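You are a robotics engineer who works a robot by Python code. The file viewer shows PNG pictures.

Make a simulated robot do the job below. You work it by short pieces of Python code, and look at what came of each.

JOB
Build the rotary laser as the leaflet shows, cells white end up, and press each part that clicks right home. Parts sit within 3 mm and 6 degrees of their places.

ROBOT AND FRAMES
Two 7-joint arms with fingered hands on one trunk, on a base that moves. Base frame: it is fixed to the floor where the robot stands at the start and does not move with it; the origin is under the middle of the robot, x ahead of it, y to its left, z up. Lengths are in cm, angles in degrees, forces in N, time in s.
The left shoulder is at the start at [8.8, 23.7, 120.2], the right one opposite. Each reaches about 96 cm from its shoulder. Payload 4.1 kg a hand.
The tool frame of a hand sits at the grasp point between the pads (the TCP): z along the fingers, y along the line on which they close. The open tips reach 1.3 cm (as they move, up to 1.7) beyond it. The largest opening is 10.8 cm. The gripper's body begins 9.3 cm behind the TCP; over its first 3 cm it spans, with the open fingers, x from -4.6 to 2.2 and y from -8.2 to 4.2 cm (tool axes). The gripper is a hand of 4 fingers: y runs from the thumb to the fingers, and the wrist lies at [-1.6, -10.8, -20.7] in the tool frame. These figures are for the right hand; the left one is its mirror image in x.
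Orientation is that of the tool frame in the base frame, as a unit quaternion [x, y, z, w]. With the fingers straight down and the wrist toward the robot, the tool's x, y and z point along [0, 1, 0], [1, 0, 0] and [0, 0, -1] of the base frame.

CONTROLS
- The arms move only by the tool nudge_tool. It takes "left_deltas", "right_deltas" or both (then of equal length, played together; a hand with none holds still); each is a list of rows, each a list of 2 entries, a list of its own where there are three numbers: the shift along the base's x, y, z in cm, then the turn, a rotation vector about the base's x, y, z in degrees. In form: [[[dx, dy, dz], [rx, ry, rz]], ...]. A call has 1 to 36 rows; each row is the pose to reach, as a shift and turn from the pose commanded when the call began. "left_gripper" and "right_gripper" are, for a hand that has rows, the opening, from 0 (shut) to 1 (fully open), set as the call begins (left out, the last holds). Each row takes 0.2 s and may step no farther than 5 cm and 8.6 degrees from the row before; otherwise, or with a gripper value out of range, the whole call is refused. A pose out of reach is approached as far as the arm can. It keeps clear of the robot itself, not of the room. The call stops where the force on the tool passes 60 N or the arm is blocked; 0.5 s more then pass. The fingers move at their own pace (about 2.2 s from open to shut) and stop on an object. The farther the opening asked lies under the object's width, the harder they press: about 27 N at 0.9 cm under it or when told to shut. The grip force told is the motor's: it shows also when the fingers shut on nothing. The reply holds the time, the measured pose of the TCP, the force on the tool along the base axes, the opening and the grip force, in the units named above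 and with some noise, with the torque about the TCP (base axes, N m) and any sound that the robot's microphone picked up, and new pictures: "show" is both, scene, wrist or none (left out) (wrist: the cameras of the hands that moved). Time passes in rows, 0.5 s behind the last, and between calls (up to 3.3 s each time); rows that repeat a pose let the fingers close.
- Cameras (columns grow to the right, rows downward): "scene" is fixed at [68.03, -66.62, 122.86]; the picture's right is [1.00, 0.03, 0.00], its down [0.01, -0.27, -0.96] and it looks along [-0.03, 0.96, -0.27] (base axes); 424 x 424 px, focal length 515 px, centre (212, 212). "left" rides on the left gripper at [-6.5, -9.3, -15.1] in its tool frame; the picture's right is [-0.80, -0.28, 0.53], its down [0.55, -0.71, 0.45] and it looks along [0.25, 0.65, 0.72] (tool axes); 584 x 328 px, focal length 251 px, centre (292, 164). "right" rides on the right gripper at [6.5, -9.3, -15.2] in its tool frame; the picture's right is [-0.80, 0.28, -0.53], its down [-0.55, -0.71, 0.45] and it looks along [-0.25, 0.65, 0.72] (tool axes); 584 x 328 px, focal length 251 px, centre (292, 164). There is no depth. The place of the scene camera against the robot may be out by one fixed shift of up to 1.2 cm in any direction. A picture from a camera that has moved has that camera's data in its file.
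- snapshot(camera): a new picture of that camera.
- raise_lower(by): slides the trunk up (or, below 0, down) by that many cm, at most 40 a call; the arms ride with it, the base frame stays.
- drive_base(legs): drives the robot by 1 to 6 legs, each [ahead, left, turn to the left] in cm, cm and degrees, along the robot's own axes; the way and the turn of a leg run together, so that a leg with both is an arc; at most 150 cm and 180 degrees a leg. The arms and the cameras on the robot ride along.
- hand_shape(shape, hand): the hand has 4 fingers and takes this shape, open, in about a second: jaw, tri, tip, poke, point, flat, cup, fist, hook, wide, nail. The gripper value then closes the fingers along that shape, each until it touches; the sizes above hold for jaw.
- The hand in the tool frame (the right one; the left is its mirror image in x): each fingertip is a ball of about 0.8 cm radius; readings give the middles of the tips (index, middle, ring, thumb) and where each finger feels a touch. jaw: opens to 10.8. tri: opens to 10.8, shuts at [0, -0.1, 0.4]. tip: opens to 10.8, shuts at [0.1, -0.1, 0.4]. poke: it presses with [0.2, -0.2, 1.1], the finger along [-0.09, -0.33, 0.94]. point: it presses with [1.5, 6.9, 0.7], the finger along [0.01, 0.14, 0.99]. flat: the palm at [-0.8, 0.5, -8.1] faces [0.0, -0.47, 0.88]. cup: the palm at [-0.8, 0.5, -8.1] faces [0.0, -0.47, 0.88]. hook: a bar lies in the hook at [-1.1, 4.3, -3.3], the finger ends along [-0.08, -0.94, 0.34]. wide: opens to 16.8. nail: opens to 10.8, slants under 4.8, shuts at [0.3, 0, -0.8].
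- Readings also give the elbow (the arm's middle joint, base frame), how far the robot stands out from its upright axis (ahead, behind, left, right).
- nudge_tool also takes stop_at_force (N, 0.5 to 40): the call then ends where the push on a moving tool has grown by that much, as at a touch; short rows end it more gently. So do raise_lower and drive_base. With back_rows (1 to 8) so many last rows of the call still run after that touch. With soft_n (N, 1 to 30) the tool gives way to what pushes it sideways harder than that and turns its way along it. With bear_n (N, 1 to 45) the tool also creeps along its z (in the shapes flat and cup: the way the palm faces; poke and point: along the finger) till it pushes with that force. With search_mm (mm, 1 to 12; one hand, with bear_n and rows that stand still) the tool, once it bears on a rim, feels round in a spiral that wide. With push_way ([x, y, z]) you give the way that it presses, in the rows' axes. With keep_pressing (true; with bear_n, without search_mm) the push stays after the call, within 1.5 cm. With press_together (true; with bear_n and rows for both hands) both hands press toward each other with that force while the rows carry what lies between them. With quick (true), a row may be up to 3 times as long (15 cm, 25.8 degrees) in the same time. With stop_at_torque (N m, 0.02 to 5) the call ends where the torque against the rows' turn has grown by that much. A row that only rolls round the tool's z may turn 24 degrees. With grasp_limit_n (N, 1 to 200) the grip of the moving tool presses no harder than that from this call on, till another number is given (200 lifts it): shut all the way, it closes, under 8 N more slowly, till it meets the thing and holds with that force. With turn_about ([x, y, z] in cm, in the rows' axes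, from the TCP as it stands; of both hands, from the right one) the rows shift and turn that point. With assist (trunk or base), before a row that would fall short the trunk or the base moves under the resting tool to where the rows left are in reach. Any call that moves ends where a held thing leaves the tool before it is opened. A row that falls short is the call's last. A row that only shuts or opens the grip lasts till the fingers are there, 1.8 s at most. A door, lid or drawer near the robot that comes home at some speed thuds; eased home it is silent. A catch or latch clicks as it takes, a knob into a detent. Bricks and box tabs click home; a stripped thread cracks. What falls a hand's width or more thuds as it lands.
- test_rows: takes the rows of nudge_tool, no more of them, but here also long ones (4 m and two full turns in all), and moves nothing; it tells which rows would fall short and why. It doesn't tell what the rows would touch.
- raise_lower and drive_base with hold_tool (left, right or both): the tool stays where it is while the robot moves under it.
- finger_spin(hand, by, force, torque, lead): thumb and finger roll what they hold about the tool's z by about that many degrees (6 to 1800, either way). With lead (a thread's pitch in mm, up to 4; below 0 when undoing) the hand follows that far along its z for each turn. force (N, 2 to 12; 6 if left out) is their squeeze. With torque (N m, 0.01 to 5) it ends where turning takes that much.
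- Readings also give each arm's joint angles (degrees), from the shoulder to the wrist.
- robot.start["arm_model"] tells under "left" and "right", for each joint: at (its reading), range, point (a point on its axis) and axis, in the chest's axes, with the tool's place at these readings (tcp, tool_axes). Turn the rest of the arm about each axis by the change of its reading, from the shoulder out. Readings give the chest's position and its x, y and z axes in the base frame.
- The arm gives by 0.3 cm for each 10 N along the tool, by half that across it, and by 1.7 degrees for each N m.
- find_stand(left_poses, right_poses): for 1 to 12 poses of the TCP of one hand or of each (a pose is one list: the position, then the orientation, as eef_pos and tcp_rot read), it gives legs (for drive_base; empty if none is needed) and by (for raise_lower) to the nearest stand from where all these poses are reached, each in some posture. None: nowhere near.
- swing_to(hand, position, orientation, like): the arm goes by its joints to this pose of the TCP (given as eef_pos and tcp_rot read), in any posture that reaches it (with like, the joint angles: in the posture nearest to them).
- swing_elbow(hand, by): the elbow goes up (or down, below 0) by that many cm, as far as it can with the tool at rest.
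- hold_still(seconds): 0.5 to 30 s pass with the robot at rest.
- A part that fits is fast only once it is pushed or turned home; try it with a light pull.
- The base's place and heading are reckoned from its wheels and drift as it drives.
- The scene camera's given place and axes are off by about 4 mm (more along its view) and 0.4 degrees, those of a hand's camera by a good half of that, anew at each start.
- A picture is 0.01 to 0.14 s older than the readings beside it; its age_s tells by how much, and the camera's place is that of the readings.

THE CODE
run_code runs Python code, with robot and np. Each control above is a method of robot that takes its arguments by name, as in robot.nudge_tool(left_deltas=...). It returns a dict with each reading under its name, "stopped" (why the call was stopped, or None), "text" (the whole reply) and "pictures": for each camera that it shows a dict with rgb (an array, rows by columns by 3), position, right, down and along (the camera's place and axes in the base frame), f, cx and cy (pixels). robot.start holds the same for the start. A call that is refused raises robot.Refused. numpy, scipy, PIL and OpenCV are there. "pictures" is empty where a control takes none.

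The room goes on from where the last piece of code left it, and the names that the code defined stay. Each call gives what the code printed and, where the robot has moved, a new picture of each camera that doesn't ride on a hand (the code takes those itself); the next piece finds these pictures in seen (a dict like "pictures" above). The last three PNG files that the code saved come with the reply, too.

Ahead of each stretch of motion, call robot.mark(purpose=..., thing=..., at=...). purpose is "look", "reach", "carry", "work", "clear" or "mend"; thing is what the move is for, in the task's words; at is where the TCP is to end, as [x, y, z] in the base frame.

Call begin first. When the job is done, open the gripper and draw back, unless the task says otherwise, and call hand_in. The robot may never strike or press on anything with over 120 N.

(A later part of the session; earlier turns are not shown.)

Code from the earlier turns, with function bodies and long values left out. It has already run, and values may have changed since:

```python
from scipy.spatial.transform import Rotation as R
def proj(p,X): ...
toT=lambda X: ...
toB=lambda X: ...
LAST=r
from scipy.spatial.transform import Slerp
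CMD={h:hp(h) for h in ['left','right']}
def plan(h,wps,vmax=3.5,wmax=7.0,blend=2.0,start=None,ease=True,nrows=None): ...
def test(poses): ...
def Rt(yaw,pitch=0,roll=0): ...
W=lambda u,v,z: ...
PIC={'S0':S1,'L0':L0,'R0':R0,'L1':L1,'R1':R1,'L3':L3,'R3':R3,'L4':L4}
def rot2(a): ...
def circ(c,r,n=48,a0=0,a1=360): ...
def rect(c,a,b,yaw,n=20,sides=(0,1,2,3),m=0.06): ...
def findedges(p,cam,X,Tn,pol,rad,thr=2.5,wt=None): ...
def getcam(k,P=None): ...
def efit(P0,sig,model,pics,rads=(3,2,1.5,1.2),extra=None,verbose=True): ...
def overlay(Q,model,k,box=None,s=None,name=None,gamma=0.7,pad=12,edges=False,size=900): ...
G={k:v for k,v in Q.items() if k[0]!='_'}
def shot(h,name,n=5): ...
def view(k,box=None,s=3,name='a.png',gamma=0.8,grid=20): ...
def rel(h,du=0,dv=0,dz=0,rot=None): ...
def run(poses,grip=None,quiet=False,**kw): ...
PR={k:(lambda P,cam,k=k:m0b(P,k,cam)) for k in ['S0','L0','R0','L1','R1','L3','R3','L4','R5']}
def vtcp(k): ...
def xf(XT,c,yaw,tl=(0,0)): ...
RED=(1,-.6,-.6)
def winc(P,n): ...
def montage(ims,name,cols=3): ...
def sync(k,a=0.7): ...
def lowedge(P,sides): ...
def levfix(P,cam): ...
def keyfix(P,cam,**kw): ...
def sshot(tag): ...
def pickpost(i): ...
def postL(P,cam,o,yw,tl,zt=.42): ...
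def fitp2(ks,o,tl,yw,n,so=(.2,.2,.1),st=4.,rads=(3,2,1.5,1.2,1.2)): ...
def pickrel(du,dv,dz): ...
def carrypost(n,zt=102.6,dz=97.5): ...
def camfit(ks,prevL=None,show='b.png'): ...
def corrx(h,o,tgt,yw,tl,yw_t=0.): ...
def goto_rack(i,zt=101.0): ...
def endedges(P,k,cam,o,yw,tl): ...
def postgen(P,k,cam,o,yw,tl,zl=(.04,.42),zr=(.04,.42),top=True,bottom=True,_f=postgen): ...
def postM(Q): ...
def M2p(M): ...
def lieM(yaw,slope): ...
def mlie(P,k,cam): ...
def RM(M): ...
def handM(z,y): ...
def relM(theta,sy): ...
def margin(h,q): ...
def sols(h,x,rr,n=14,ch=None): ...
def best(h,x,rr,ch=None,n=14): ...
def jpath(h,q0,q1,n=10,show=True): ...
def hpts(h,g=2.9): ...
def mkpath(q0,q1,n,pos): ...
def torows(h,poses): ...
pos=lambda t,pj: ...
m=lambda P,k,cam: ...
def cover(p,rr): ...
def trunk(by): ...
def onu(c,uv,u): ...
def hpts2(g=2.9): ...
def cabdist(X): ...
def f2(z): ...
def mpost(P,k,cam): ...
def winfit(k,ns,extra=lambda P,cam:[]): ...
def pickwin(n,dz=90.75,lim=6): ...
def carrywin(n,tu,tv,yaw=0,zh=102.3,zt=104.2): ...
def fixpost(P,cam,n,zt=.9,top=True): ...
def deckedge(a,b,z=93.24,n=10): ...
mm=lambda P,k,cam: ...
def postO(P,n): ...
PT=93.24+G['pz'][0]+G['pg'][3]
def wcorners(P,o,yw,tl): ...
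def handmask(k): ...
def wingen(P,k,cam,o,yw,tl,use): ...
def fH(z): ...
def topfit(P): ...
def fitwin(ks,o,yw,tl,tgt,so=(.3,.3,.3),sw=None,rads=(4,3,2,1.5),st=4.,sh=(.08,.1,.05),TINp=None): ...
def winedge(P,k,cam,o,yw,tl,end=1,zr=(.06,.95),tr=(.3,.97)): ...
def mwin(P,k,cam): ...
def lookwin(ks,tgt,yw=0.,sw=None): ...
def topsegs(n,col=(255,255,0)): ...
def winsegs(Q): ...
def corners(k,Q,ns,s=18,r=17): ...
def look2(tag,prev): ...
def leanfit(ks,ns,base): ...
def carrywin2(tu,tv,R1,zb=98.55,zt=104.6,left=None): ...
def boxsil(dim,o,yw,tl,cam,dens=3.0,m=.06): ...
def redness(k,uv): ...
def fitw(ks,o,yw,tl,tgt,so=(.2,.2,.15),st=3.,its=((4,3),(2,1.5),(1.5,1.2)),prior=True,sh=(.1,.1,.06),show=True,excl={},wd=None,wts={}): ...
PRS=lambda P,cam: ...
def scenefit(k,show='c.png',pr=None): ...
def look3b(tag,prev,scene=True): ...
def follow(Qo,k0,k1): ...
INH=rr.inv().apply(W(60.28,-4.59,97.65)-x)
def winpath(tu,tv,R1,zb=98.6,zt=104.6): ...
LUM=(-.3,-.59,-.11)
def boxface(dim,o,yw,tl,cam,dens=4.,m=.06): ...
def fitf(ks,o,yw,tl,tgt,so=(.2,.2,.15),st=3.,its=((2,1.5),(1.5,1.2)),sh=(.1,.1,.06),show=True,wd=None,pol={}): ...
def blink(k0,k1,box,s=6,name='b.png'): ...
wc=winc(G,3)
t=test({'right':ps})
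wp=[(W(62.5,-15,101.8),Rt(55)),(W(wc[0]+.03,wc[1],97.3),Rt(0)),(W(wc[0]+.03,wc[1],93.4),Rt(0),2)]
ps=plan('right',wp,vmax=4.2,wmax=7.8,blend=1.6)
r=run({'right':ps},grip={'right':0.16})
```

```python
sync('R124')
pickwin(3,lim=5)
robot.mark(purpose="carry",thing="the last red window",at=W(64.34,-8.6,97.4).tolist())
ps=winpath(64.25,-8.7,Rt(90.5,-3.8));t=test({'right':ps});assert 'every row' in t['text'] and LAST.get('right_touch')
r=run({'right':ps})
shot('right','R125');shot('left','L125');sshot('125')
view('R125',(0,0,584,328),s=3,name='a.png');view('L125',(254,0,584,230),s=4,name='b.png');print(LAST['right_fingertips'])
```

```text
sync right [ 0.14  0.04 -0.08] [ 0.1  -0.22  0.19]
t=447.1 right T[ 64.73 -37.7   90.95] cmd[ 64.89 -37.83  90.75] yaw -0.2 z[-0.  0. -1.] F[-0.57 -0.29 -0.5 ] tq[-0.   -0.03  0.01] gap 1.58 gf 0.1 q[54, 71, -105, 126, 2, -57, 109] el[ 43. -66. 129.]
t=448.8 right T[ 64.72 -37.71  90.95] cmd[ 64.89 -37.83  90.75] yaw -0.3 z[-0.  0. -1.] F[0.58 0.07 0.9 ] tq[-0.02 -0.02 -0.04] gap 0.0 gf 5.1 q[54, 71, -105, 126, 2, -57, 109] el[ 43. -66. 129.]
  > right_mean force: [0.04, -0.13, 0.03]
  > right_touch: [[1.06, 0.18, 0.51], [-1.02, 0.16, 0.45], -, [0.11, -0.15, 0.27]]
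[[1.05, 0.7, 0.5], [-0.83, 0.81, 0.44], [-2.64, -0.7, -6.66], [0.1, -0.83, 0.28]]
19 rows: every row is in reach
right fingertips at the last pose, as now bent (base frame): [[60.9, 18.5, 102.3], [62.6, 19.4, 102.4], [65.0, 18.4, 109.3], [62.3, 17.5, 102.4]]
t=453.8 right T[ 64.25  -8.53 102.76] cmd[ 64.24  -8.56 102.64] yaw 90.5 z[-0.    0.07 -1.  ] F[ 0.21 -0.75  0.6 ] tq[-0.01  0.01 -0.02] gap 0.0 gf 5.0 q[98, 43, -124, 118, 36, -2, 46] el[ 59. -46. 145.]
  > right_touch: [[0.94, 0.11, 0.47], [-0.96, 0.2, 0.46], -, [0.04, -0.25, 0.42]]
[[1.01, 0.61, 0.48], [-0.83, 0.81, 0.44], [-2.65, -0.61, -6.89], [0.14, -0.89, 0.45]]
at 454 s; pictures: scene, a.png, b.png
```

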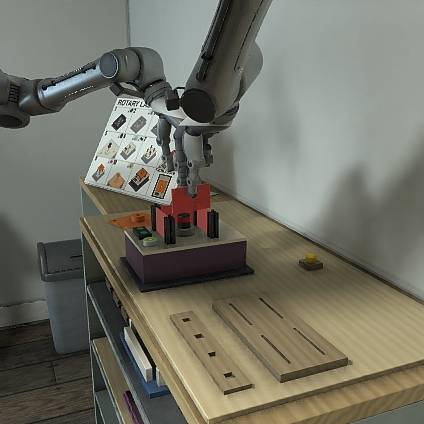

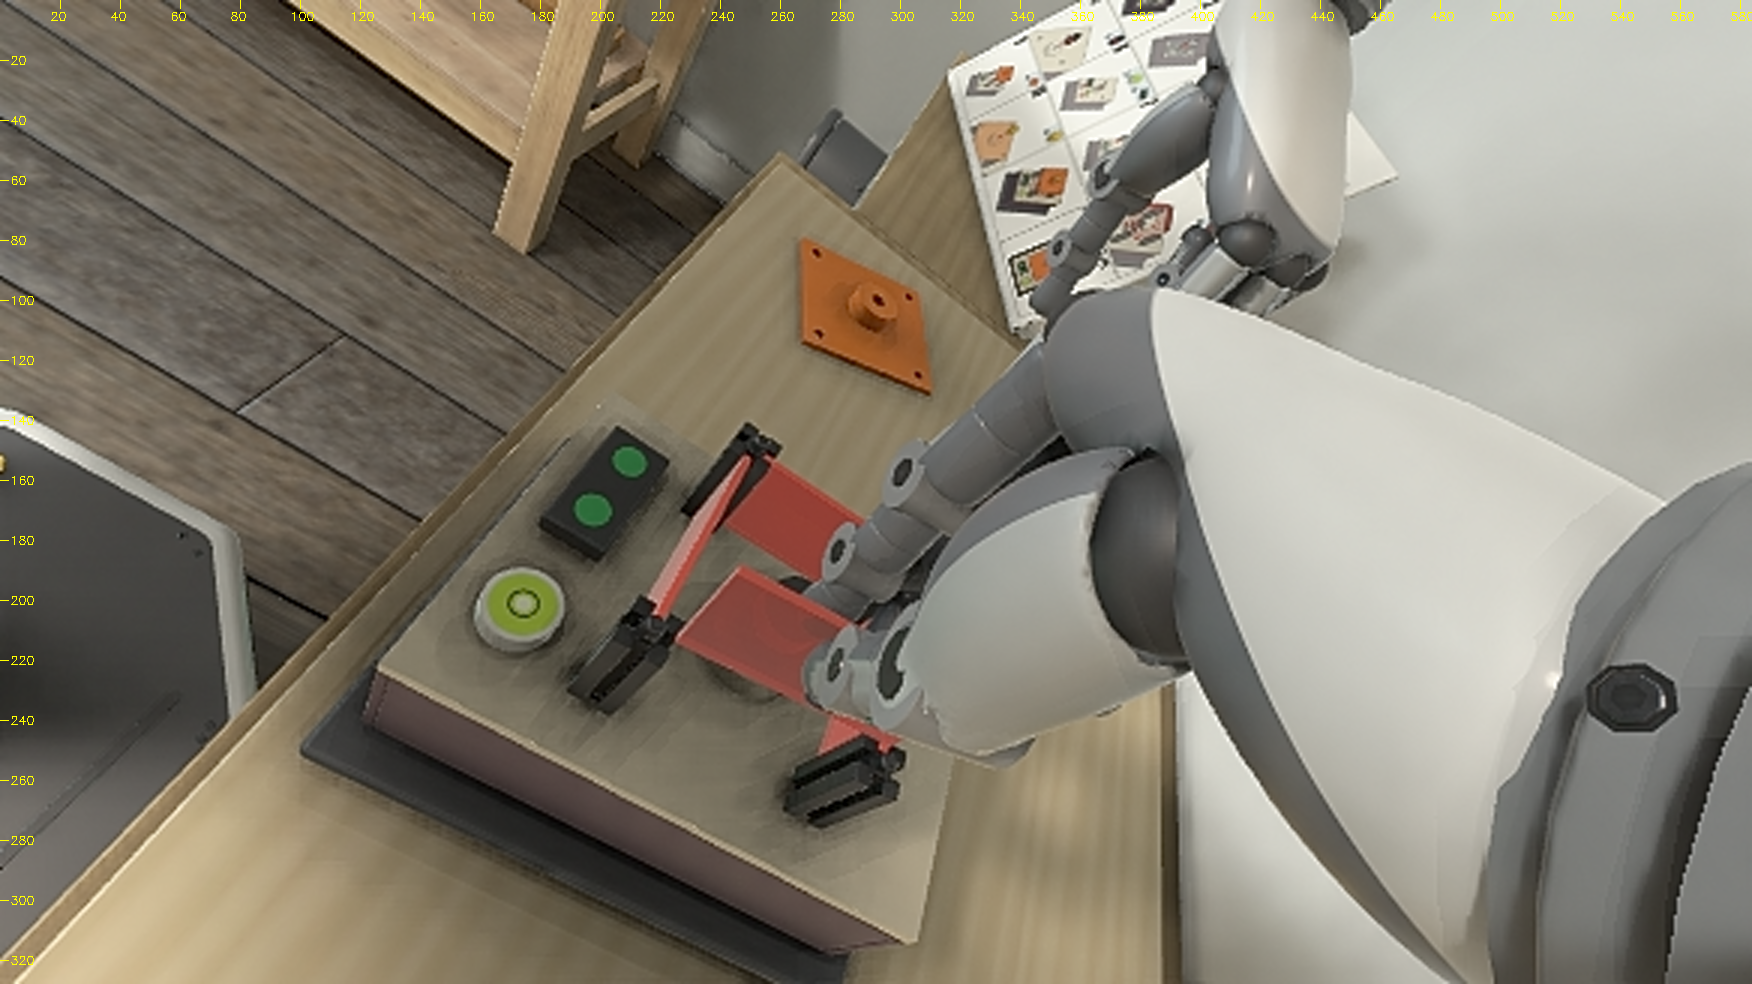

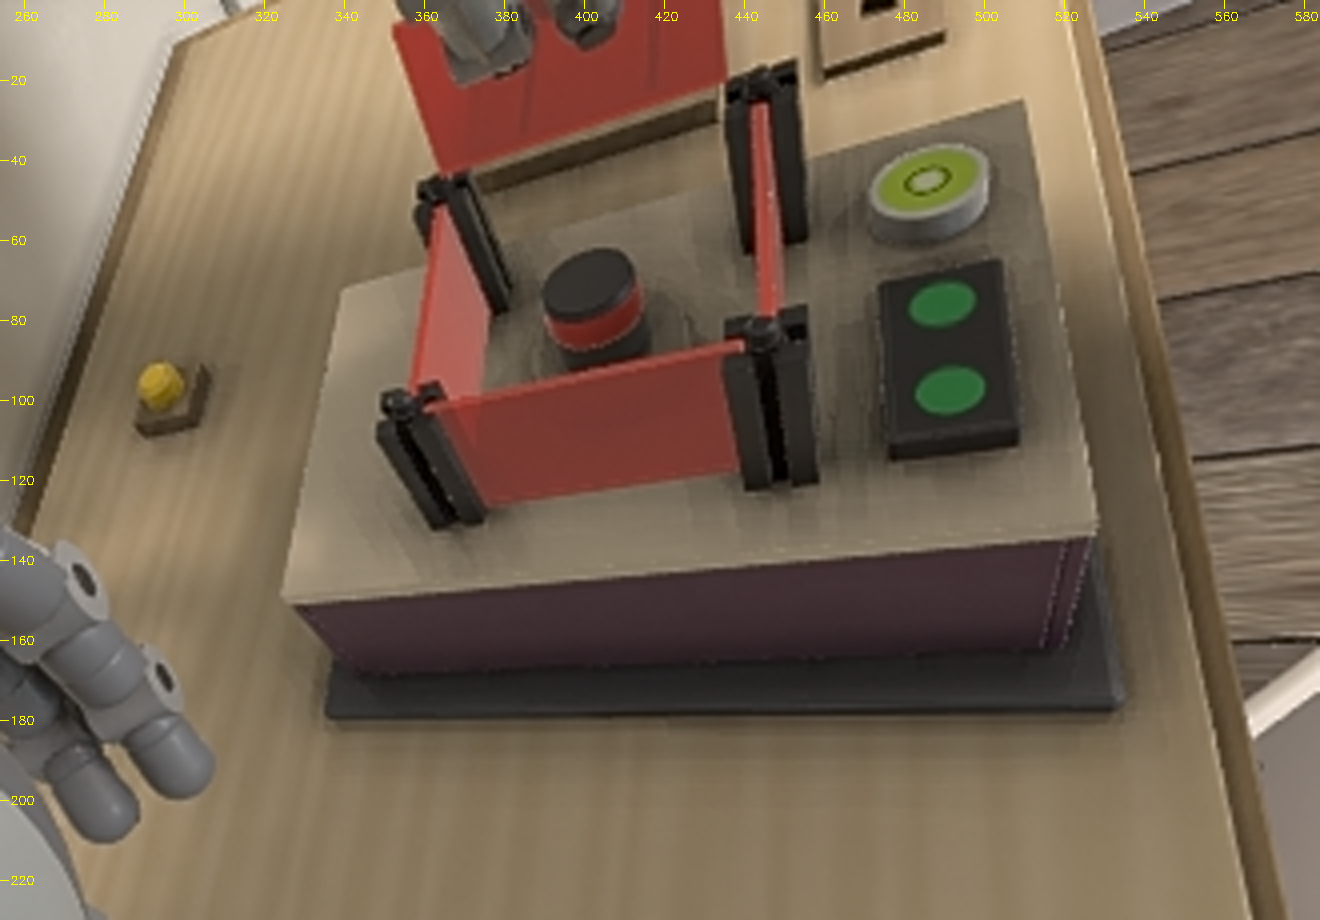

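```python
PR['R125']=lambda P,cam:fixpost(P,cam,'NR')+fixpost(P,cam,'FR',top=False)+fixpost(P,cam,'NL')+keyfix(P,cam)+levfix(P,cam)+lowedge(P,(3,))+[deckedge((73.84,-10.9),(73.84,-7),n=8)]
PR['L125']=lambda P,cam:[deckedge((73.84,-10.8),(73.84,1.7),n=16),deckedge((54.84,1.7),(54.84,-10.8),n=16)]+lowedge(P,(1,))+keyfix(P,cam)+levfix(P,cam)+sum([fixpost(P,cam,n) for n in ['FL','NL','NR','FR']],[])
camfit(['R125','L125'],'L121');scenefit('S125',show=None)
x,rr=vtcp('R125');o=toT(x+rr.apply(INH));print(o)
TIN=np.array([0,0,-.2])
Q=fitw(['R125','L125','S125'],o,93,(0,0),(64.34,-8.6),wts={'R':RED,'L':RED},so=(.2,.3,.15),sh=(.2,.15,.15),its=((5,4,3),(3,2),(2,1.5)),show=False)
TIN=rr.inv().apply(toB(Q['o']+postM(Q)@[0,0,4.32])-x)
Q=fitf(['R125','L125','S125'],Q['o'],Q['yw'],Q['tl'],(64.34,-8.6))
```

```text
edges 520 median |res| px 0.14
   exR125 [ 0.03 -0.06 -0.   -0.04  0.02  0.1 ] +- [0.04 0.04 0.03 0.09 0.09 0.06]
   exL125 [ 0.08  0.03 -0.02  0.15  0.07  0.09] +- [0.04 0.04 0.03 0.08 0.07 0.06]
R125 vTCP [ 64.47  -8.54 102.69] [ 3.06 -3.01 90.39]
L125 vTCP [ 69.77  13.08 102.12] [ -0.19  -0.17 -55.29]
edges 235 median |res| px 0.2
   exS125 [-0.   -0.   -0.01 -0.    0.    0.01] +- [0.04 0.04 0.02 0.02 0.02 0.05]
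[64.48 -8.67 98.64]
edges 126 median |res| px 0.22
   o [64.6  -8.53 98.49] +- [0.02 0.02 0.01]
   yw 93.07 +- 0.35
   tl [-1.98  1.12] +- [0.3  0.43]
bottom ends [68.13 -8.34 98.61] [61.08 -8.72 98.37] centre to target [-0.26 -0.07] above posts 0.66 in hand [ 0.01  0.1  -0.12]
edges 120 median |res| px 0.23
   o [64.53 -8.51 98.52] +- [0.02 0.03 0.02]
   yw 94.25 +- 0.55
   tl [-2.23  0.17] +- [0.39 0.7 ]
bottom ends [68.05 -8.25 98.66] [61.   -8.77 98.39] centre to target [-0.19 -0.09] above posts 0.69 in hand [ 0.11  0.05 -0.15]
at 454 s; pictures: b.png, a.png
```

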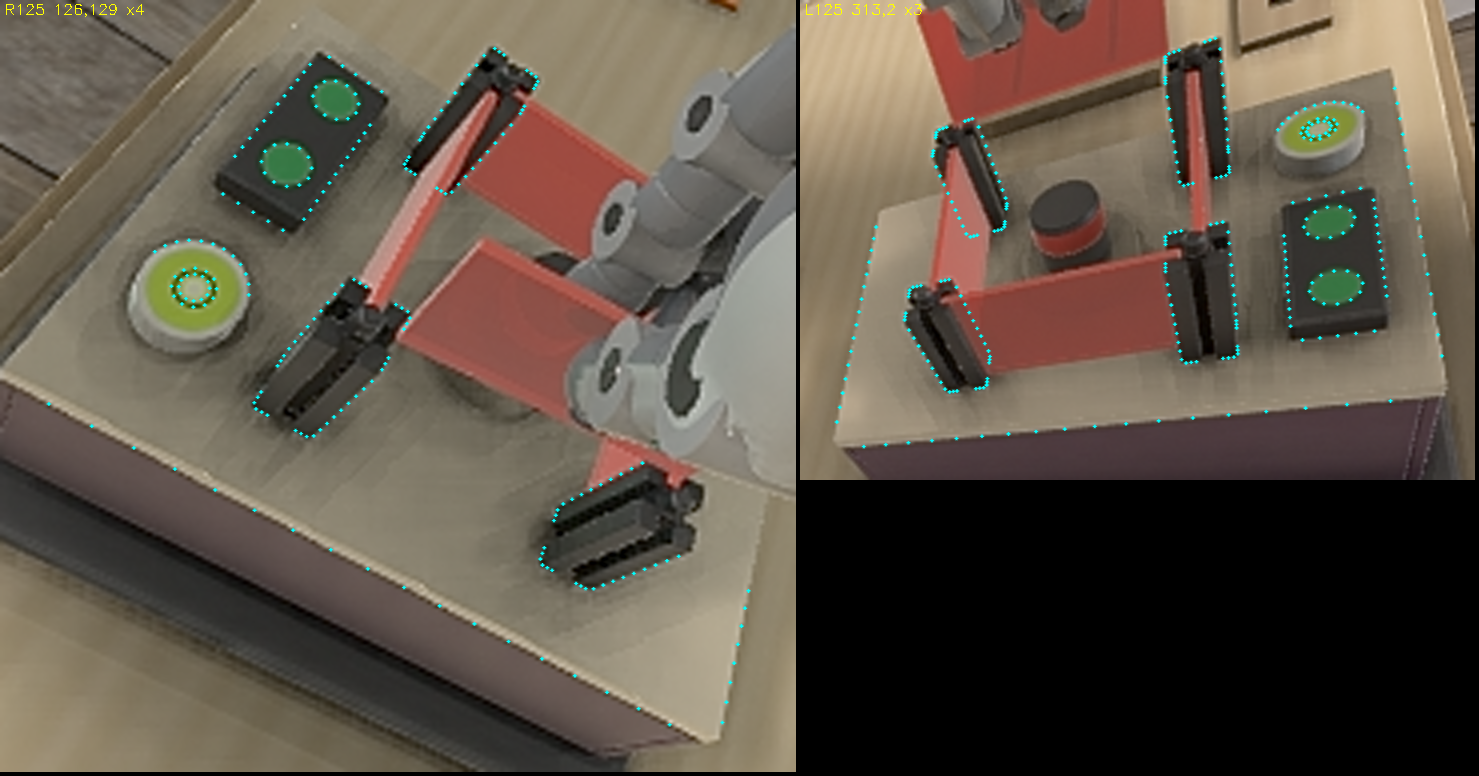

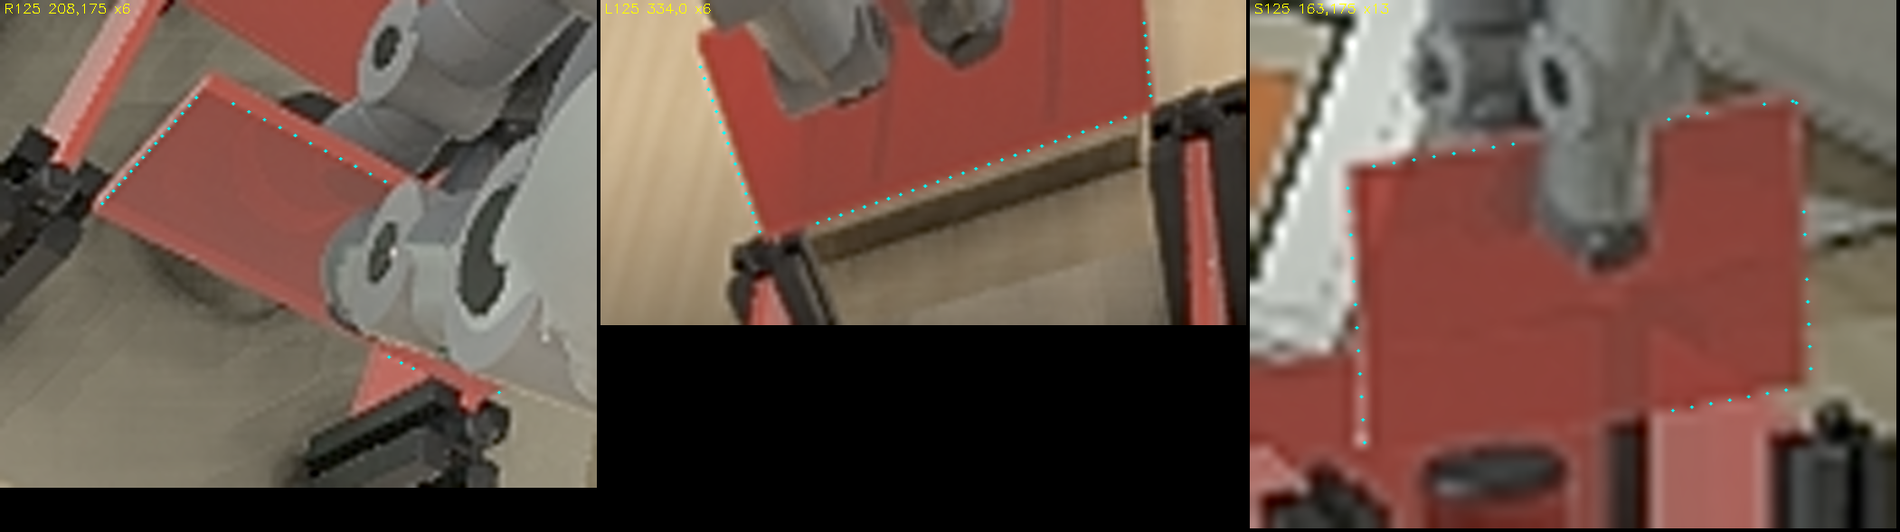

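```python
MODES={'R':[(boxface,LUM,7,0),(boxsil,(1,0,0),12,1)],'L':[(boxface,LUM,7,0)],'S':[(boxface,LUM,7,0)]}
def fitc(ks,o,yw,tl,tgt,so=(.2,.2,.15),st=3.,its=((2,1.5),(1.5,1.2)),sh=(.1,.1,.06),show=True,wd=None):
    P={**G,'o':np.array(o,float),'yw':float(yw),'tl':np.array(tl,float)}
    pri={'_'+k:np.copy(P[k]) for k in('o','yw','tl','wd')}
    x,rr=vtcp(ks[0]);ex=lambda P:(rr.inv().apply(toB(P['o']+postM(P)@[0,0,P['wd'][2]])-x)-TIN)/np.array(sh)
    for j,rads in enumerate(its):
        pts={}
        for k in ks:
            cam=getcam(k,P);pts[k]=[]
            for fn,wt,thr,out in MODES[k[0]]:
                X,Tn=fn(P['wd'],P['o'],P['yw'],P['tl'],cam,dens=4 if k[0]!='S' else 3);Xw,Tw=xf((X,Tn),P['o'],P['yw'],P['tl'])
                e,n,ok=findedges(PIC[k],cam,Xw,Tw,1,rads[0],thr=thr,wt=wt);uv=proj(cam,toB(Xw))
                ok&=(redness(k,uv-1.8*n)>45)&(np.linalg.norm(e-uv,axis=1)<rads[0]*.7)
                if out: ok&=redness(k,uv+2.5*n)<40
                if ok.any(): pts[k].append((X[ok]/P['wd'],Tn[ok],wt))
        mm=lambda P,k,cam:[('w',xf((a*P['wd'],b),P['o'],P['yw'],P['tl']),1,wt) for a,b,wt in pts[k]]
        P=efit({**{a:b for a,b in P.items() if a!='_M'},**pri},{'o':list(so),'yw':3.,'tl':[st,st],**({'wd':wd} if wd else {})},mm,ks,rads=rads,extra=ex,verbose=j==len(its)-1)
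    k=wcorners(P,P['o'],P['yw'],P['tl']);a,b=(k[0]+k[3])/2,(k[1]+k[2])/2
    print('bottom ends',a.round(2),b.round(2),'centre to target',(np.array(tgt)-P['o'][:2]).round(2),'above posts',round(P['o'][2]-PT,2),'in hand',(ex(P)*sh+TIN).round(2))
    if show: montage([overlay(P,mm,k_,size=750,gamma=.7,pad=18 if k_[0]!='S' else 8) for k_ in ks],'a.png')
    return P
Q=fitc(['R125','L125','S125'],Q['o'],Q['yw'],Q['tl'],(64.34,-8.6))
```

```text
edges 170 median |res| px 0.16
   o [64.49 -8.49 98.54] +- [0.01 0.01 0.01]
   yw 93.79 +- 0.29
   tl [-2.22 -0.47] +- [0.28 0.25]
bottom ends [68.01 -8.26 98.68] [60.97 -8.73 98.4 ] centre to target [-0.15 -0.11] above posts 0.71 in hand [ 0.15  0.02 -0.17]
at 454 s; pictures: a.png
```

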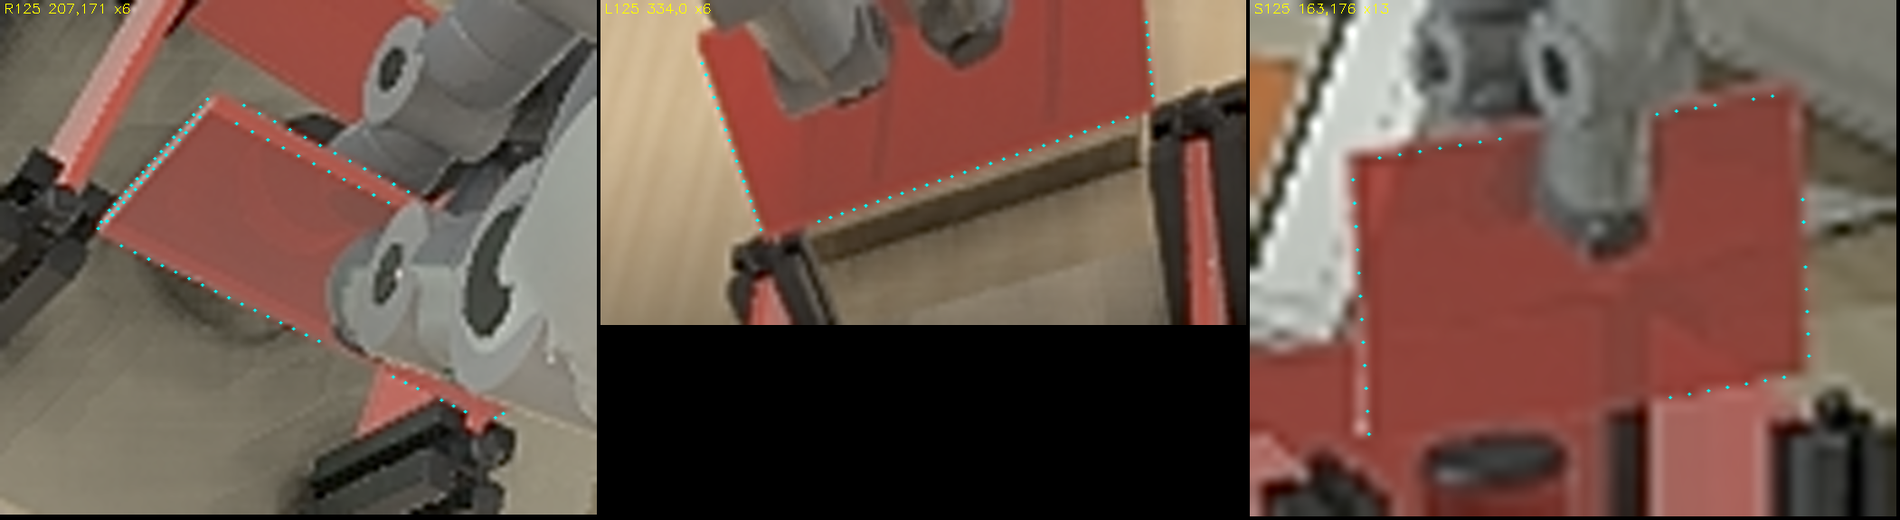

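```python
TIN=np.array([.15,.02,-.17])
p=corrx('right',Q['o'],(64.37,-8.57,98.2),Q['yw'],Q['tl']*[1,.5],90)
r=run({'right':[(p[0]+[0,0,.35],Slerp([0,1],R.concatenate([CMD['right'][1],p[1]]))(.7)),(p[0]+[0,0,.3],p[1]),(p[0]+[0,0,.15],p[1]),p]},stop_at_force=2.5)
ks=look3b('126','125');f=follow(Q,'R125','R126');print(f)
Q=fitc(ks,*f,(64.34,-8.6))
```

```text
t=455.2 right T[ 64.04  -8.7  102.42] cmd[ 64.27  -8.62 102.31] yaw 86.3 z[-0.03  0.06 -1.  ] F[-0.15 -0.59 -0.7 ] tq[0.01 0.01 0.  ] gap 0.0 gf 5.2 q[97, 44, -123, 119, 38, -5, 48] el[ 59. -47. 144.]
  > right_touch: [[0.85, 0.14, 0.47], [-1.01, 0.28, 0.39], -, [0.16, -0.28, 0.41]]
edges 512 median |res| px 0.14
   exR126 [ 0.   -0.05 -0.06 -0.05  0.02  0.07] +- [0.04 0.04 0.03 0.09 0.09 0.06]
   exL126 [ 0.09  0.03 -0.02  0.16  0.06  0.09] +- [0.04 0.04 0.03 0.08 0.07 0.06]
R126 vTCP [ 64.35  -8.66 102.3 ] [ 4.37 -1.19 86.29]
L126 vTCP [ 69.77  13.06 102.12] [ -0.18  -0.17 -55.29]
(array([64.22, -8.63, 98.16]), np.float64(89.76963605100818), array([-0.09, -0.1 ]))
edges 144 median |res| px 0.1
   o [64.21 -8.65 98.19] +- [0.02 0.02 0.03]
   yw 89.62 +- 0.31
   tl [ 0.04 -0.31] +- [0.32 0.25]
bottom ends [67.75 -8.67 98.18] [60.68 -8.62 98.19] centre to target [0.13 0.05] above posts 0.36 in hand [ 0.14 -0.   -0.2 ]
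at 455 s; pictures: scene, a.png
```

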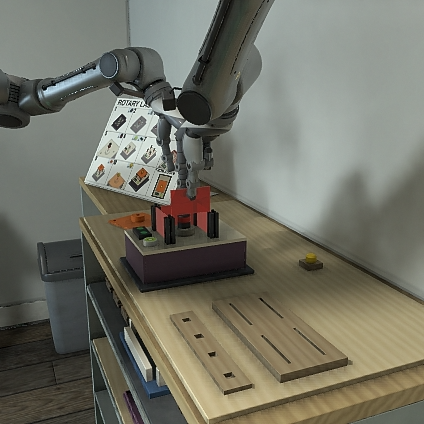

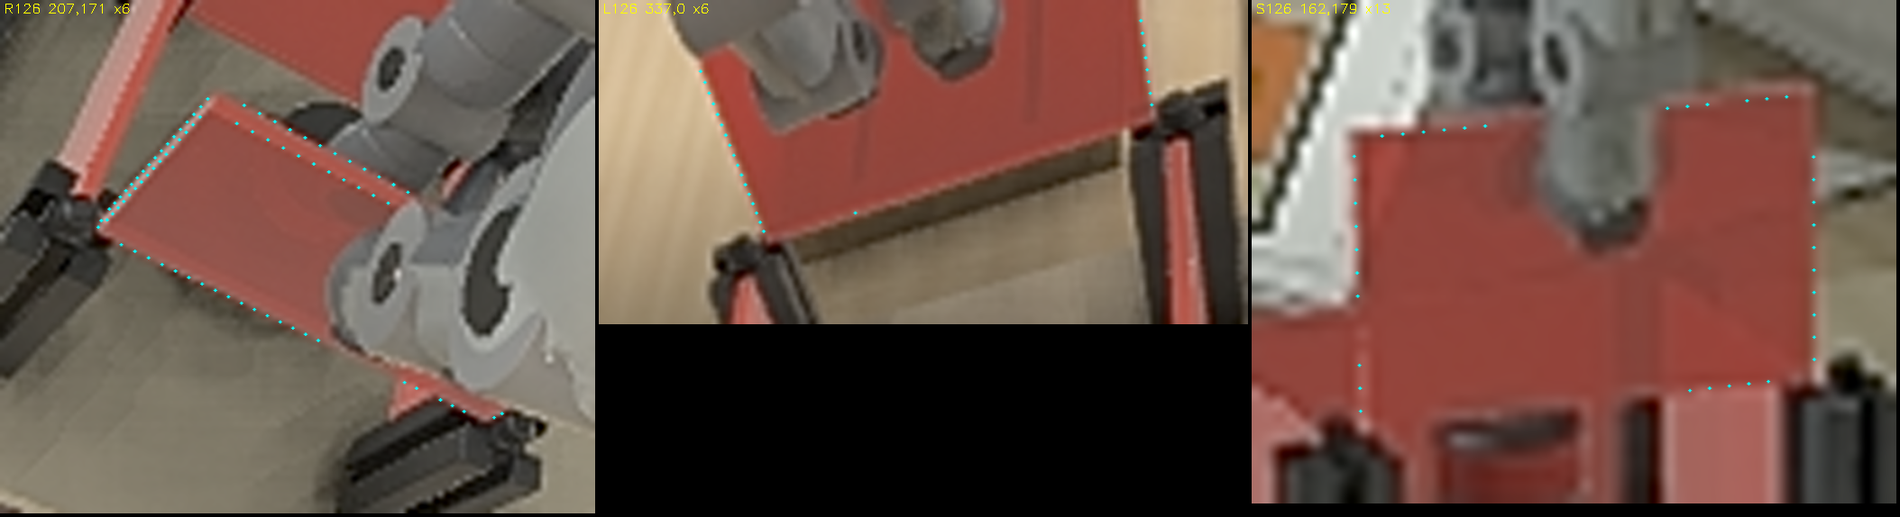

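```python
p=rel('right',.075,.03,-.2,rot=[0,0,.25])
r=run({'right':[p,p]},stop_at_force=2.5)
ks=look3b('127','126');f=follow(Q,'R126','R127');print(f)
Q=fitc(ks,*f,(64.34,-8.6))
```

```text
t=455.8 right T[ 64.29  -8.8  102.27] cmd[ 64.35  -8.59 102.11] yaw 86.6 z[-0.04  0.06 -1.  ] F[ 0.63 -0.06 -0.1 ] tq[-0.    0.02  0.05] gap 0.0 gf 4.8 q[97, 43, -123, 118, 38, -4, 48] el[ 59. -47. 144.]
  > right_touch: [[0.92, 0.09, 0.49], [-0.99, 0.09, 0.42], -, [0.13, -0.17, 0.46]]
edges 509 median |res| px 0.14
   exR127 [-0.04 -0.03 -0.   -0.05  0.01  0.19] +- [0.04 0.04 0.03 0.09 0.09 0.07]
   exL127 [ 0.09  0.04 -0.03  0.16  0.06  0.07] +- [0.04 0.04 0.03 0.08 0.07 0.06]
R127 vTCP [ 64.47  -8.6  102.16] [ 4.2  -1.11 86.47]
L127 vTCP [ 69.78  13.08 102.11] [ -0.2   -0.16 -55.27]
(array([64.34, -8.6 , 98.04]), np.float64(89.79625552402311), array([-0.02, -0.15]))
edges 144 median |res| px 0.17
   o [64.34 -8.6  98.03] +- [0.02 0.02 0.02]
   yw 89.71 +- 0.3
   tl [-0.03 -0.11] +- [0.33 0.26]
bottom ends [67.88 -8.61 98.03] [60.81 -8.58 98.03] centre to target [-0. -0.] above posts 0.2 in hand [ 0.14 -0.   -0.19]
at 456 s; pictures: scene, a.png
```

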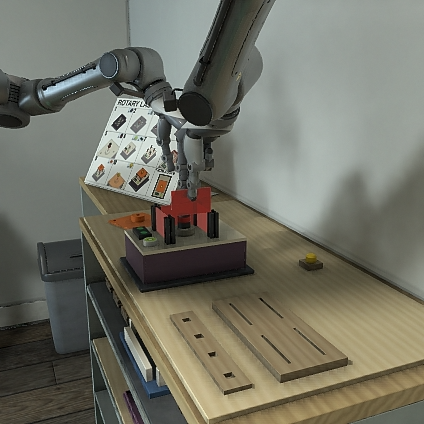

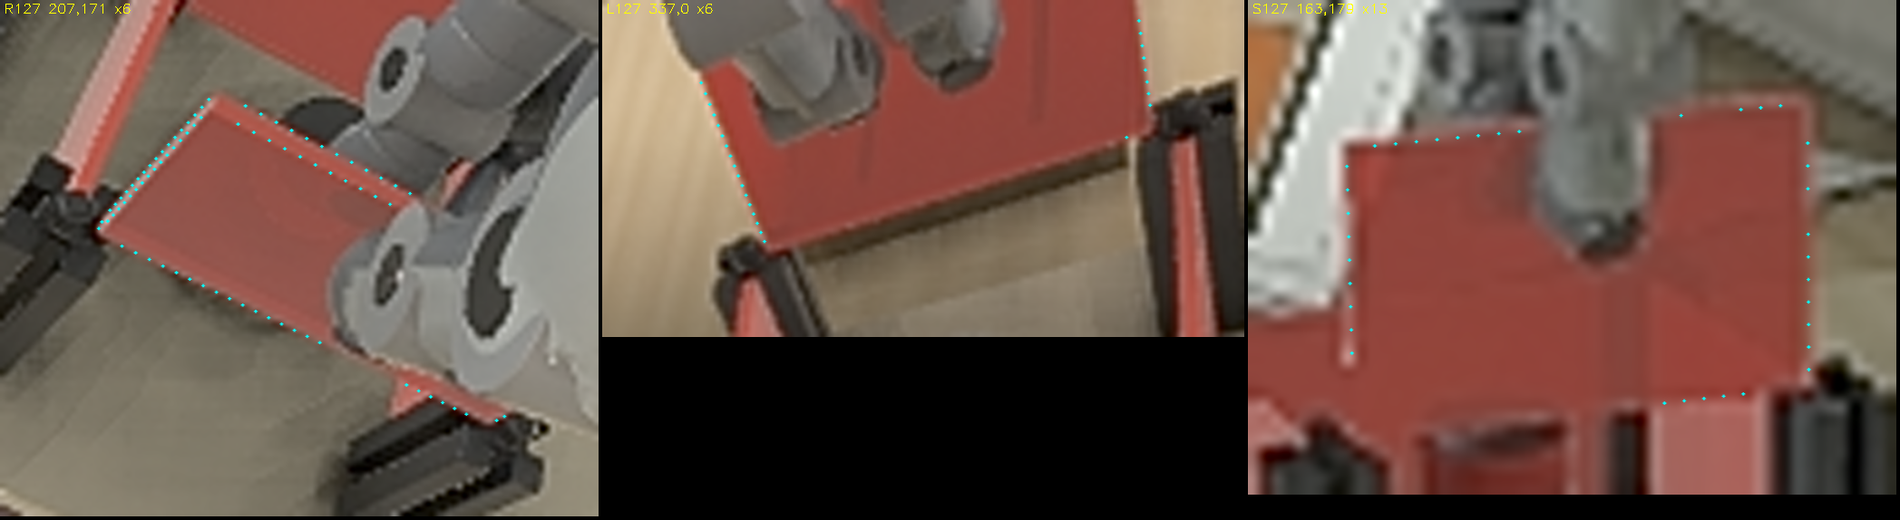

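```python
ps=[rel('right',0,0,-z) for z in [.12,.24,.36,.5,.7,.95]]
r=run({'right':ps},stop_at_force=2.5)
ks=look3b('128','127');f=follow(Q,'R127','R128');print(f)
Q=fitc(ks,*f,(64.34,-8.6))
```

```text
t=457.5 right T[ 64.25  -8.55 101.23] cmd[ 64.35  -8.59 101.16] yaw 86.6 z[-0.04  0.06 -1.  ] F[ 0.06 -0.36 -0.8 ] tq[-0.02  0.01  0.01] gap 0.0 gf 5.1 q[95, 43, -122, 118, 37, -5, 48] el[ 59. -47. 143.]
  > right_touch: [[0.88, 0.11, 0.47], [-1.01, 0.15, 0.44], -, [0.09, -0.21, 0.34]]
edges 505 median |res| px 0.13
   exR128 [ 0.08 -0.03  0.04 -0.07  0.07  0.09] +- [0.04 0.04 0.03 0.09 0.09 0.06]
   exL128 [ 0.1   0.04 -0.04  0.15  0.05  0.05] +- [0.04 0.04 0.03 0.08 0.07 0.06]
R128 vTCP [ 64.39  -8.58 101.15] [ 4.31 -1.16 86.42]
L128 vTCP [ 69.77  13.09 102.11] [ -0.21  -0.18 -55.25]
(array([64.26, -8.57, 97.03]), np.float64(89.65673478911039), array([ 0.01, -0.21]))
edges 139 median |res| px 0.19
   o [64.28 -8.61 97.02] +- [0.02 0.02 0.02]
   yw 89.78 +- 0.39
   tl [-0.36  0.67] +- [0.41 0.29]
bottom ends [67.82 -8.62 97.04] [60.75 -8.59 97.  ] centre to target [0.06 0.01] above posts -0.81 in hand [ 0.14  0.03 -0.18]
at 458 s; pictures: scene, a.png
```

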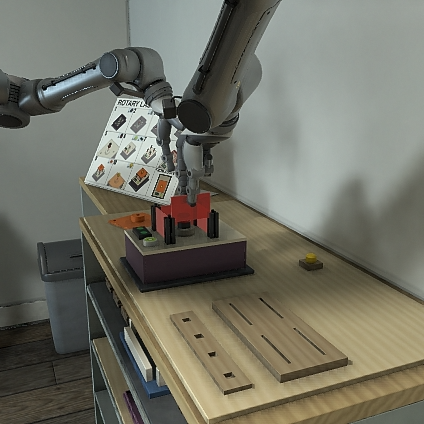

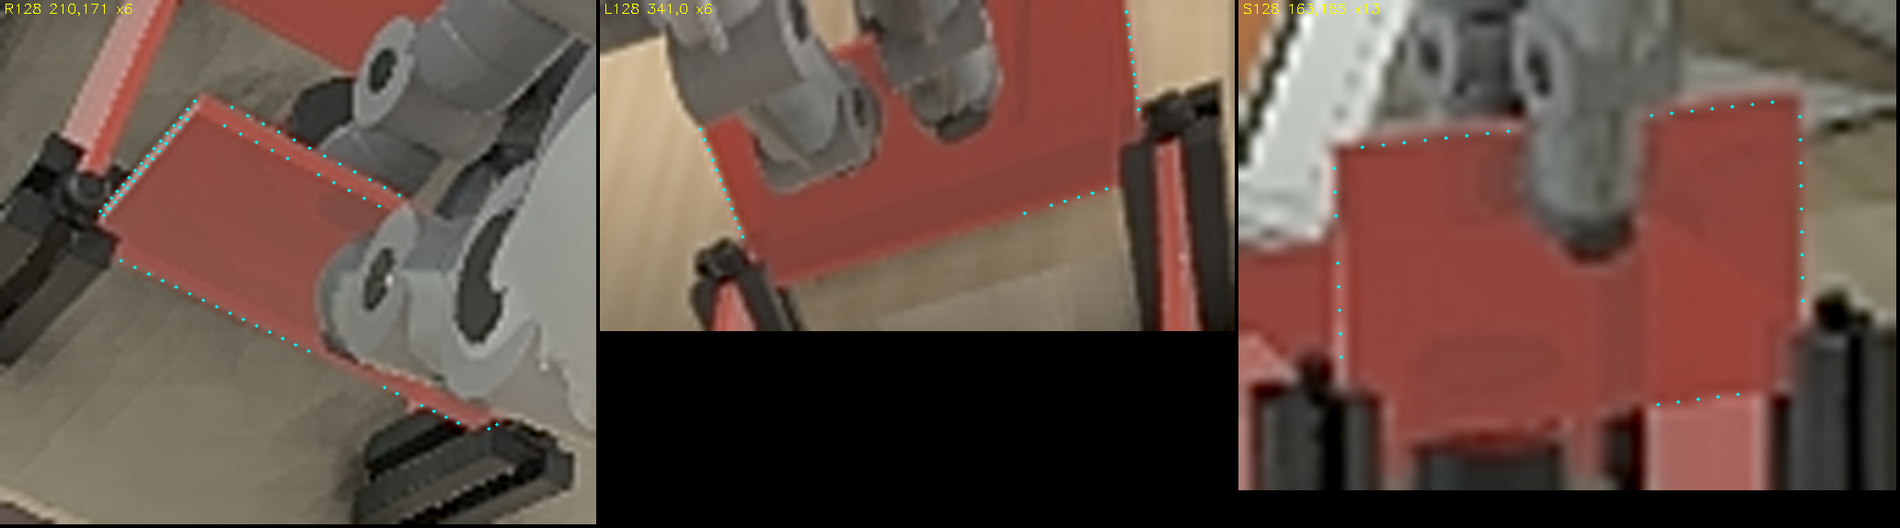

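```python
robot.mark(purpose="carry",thing="the last red window, down the grooves",at=W(64.42,-8.6,97.4).tolist())
zs=list(np.linspace(.2,3.5,9))+[3.65,3.72]
ps=[rel('right',.02,0,-z) for z in zs]
r=run({'right':ps},grip={'right':0.0},grasp_limit_n=1.5,stop_at_force=3.0,soft_n=1.0)
ks=look3b('129','128');f=follow(Q,'R128','R129');print(f)
montage([view('R129',(170,130,350,310),s=4,gamma=.7),view('L129',(320,0,520,160),s=4,gamma=.7),view('S129',(130,180,240,260),s=8,gamma=.7)],'a.png',cols=2)
```

```text
t=459.9 right T[64.33 -8.6  97.48] cmd[64.33 -8.6  97.48] yaw 86.6 z[-0.03  0.06 -1.  ] F[ 0.68 -0.19 -1.5 ] tq[-0.    0.02  0.02] gap 0.0 gf 1.5 q[89, 42, -121, 115, 35, -6, 46] el[ 60. -47. 139.]
  > right_touch: [[0.88, 0.01, 0.36], [-1.03, 0.09, 0.44], -, [0.08, -0.27, 0.41]]
edges 499 median |res| px 0.24
   exR129 [ 0.04 -0.06  0.02 -0.03  0.02  0.13] +- [0.04 0.03 0.02 0.09 0.09 0.06]
   exL129 [ 0.1   0.05 -0.04  0.15  0.04  0.04] +- [0.04 0.04 0.03 0.08 0.07 0.06]
R129 vTCP [64.4  -8.55 97.48] [ 4.24 -1.11 86.44]
L129 vTCP [ 69.76  13.09 102.11] [ -0.21  -0.19 -55.24]
(array([64.29, -8.59, 93.35]), np.float64(89.80745515906041), array([-0.37,  0.74]))
at 460 s; pictures: scene, a.png
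```

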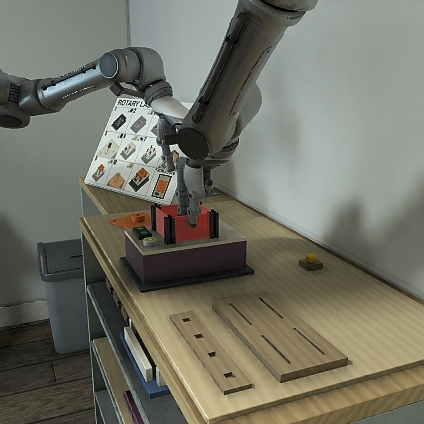

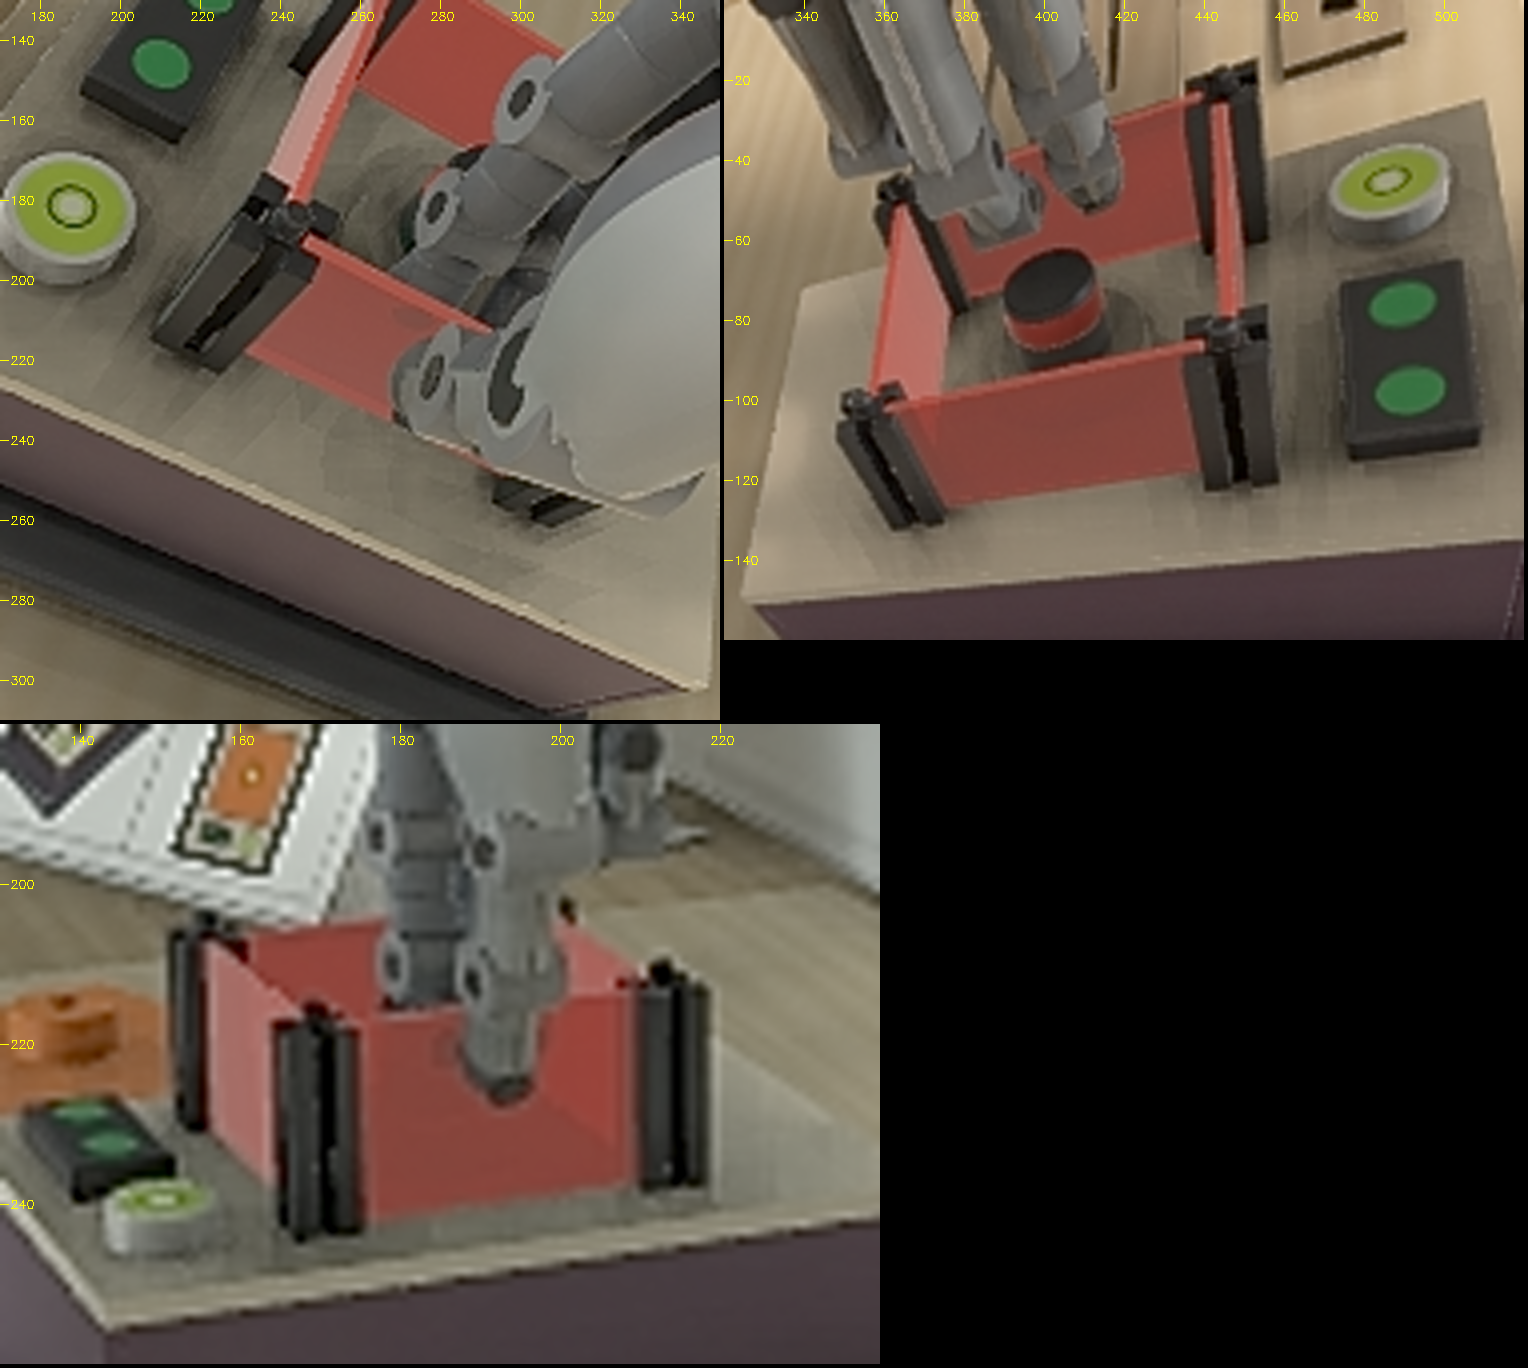

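```python
robot.mark(purpose="clear",thing="the last red window",at=W(64.4,-8.6,100.6).tolist())
sync('R129')
p=rel('right',0,0,-.08)
r=run({'right':[p,p,p]},grip={'right':0.12},grasp_limit_n=6)
print(r.get('right_touch'),r['right_fingertips'])
def roofm(P,cam,o,yw,tl=(0,0),holes=range(4),hub=True,sides=range(4),cen=True):
    """o = centre of the plate's top face"""
    a,th,rh,rb,hb,rc=P['rf'];M=R.from_rotvec(np.radians([-tl[1],tl[0],0])).as_matrix()@rot2(yw);cl=M.T@(toT(cam['position'])-np.array(o,float));L=[]
    near=[cl[0]>a/2,cl[1]>a/2,cl[0]<-a/2,cl[1]<-a/2]
    for i in sides:
        L.append(('rt',xf(rect([0,0,0],a,a,0,16,(i,)),o,yw,tl),0))
        if near[i]: L.append(('rb',xf(rect([0,0,-th],a,a,0,16,(i,)),o,yw,tl),0))
    for i in holes:
        sx,sy=[(1,1),(-1,1),(-1,-1),(1,-1)][i];L.append(('rh',xf(circ([4*sx,4*sy,0],rh,12),o,yw,tl),-1))
    if hub:
        an=np.degrees(np.arctan2(cl[1],cl[0]))
        L.append(('hub',xf(circ([0,0,hb],rb,12,an-70,an+70),o,yw,tl),1))
        L.append(('hub',xf(circ([0,0,hb],rb,10,an+110,an+250),o,yw,tl),0))
    if cen: L.append(('hc',xf(circ([0,0,hb],rc,12),o,yw,tl),-1))
    return L
G.update(rf=np.array([10,.45,.38,1.55,1.25,.45]),ro=np.array([63.57,26.25,87.2]),ryw=np.array(21.7))
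mr=lambda P,k,cam:roofm(P,cam,P['ro'],P['ryw'],holes=range(4) if k[0]!='S' else [],cen=k[0]!='S',sides=range(4) if k[0]!='S' else (2,))
kk=['R118','R120','R121','R125','R127','R77','R94','S118']
montage([overlay(G,mr,k,size=450,pad=6) for k in kk],'a.png',cols=4)
```

```text
sync right [ 0.07  0.05 -0.  ] [-0.21 -0.1  -0.4 ]
t=461.7 right T[64.16 -8.57 97.41] cmd[64.38 -8.57 97.4 ] yaw 86.6 z[-0.03  0.06 -1.  ] F[ 0.36  0.06 -0.2 ] tq[ 0.04  0.02 -0.01] gap 1.04 gf 0.1 q[89, 42, -121, 115, 35, -6, 46] el[ 60. -47. 139.]
  > right_mean force: [0.36, 0.21, -0.08]
None [[0.97, 1.4, 0.49], [-0.87, 1.46, 0.37], [-2.75, -0.74, -6.01], [0.04, -1.51, 0.37]]
at 462 s; pictures: scene, a.png
```

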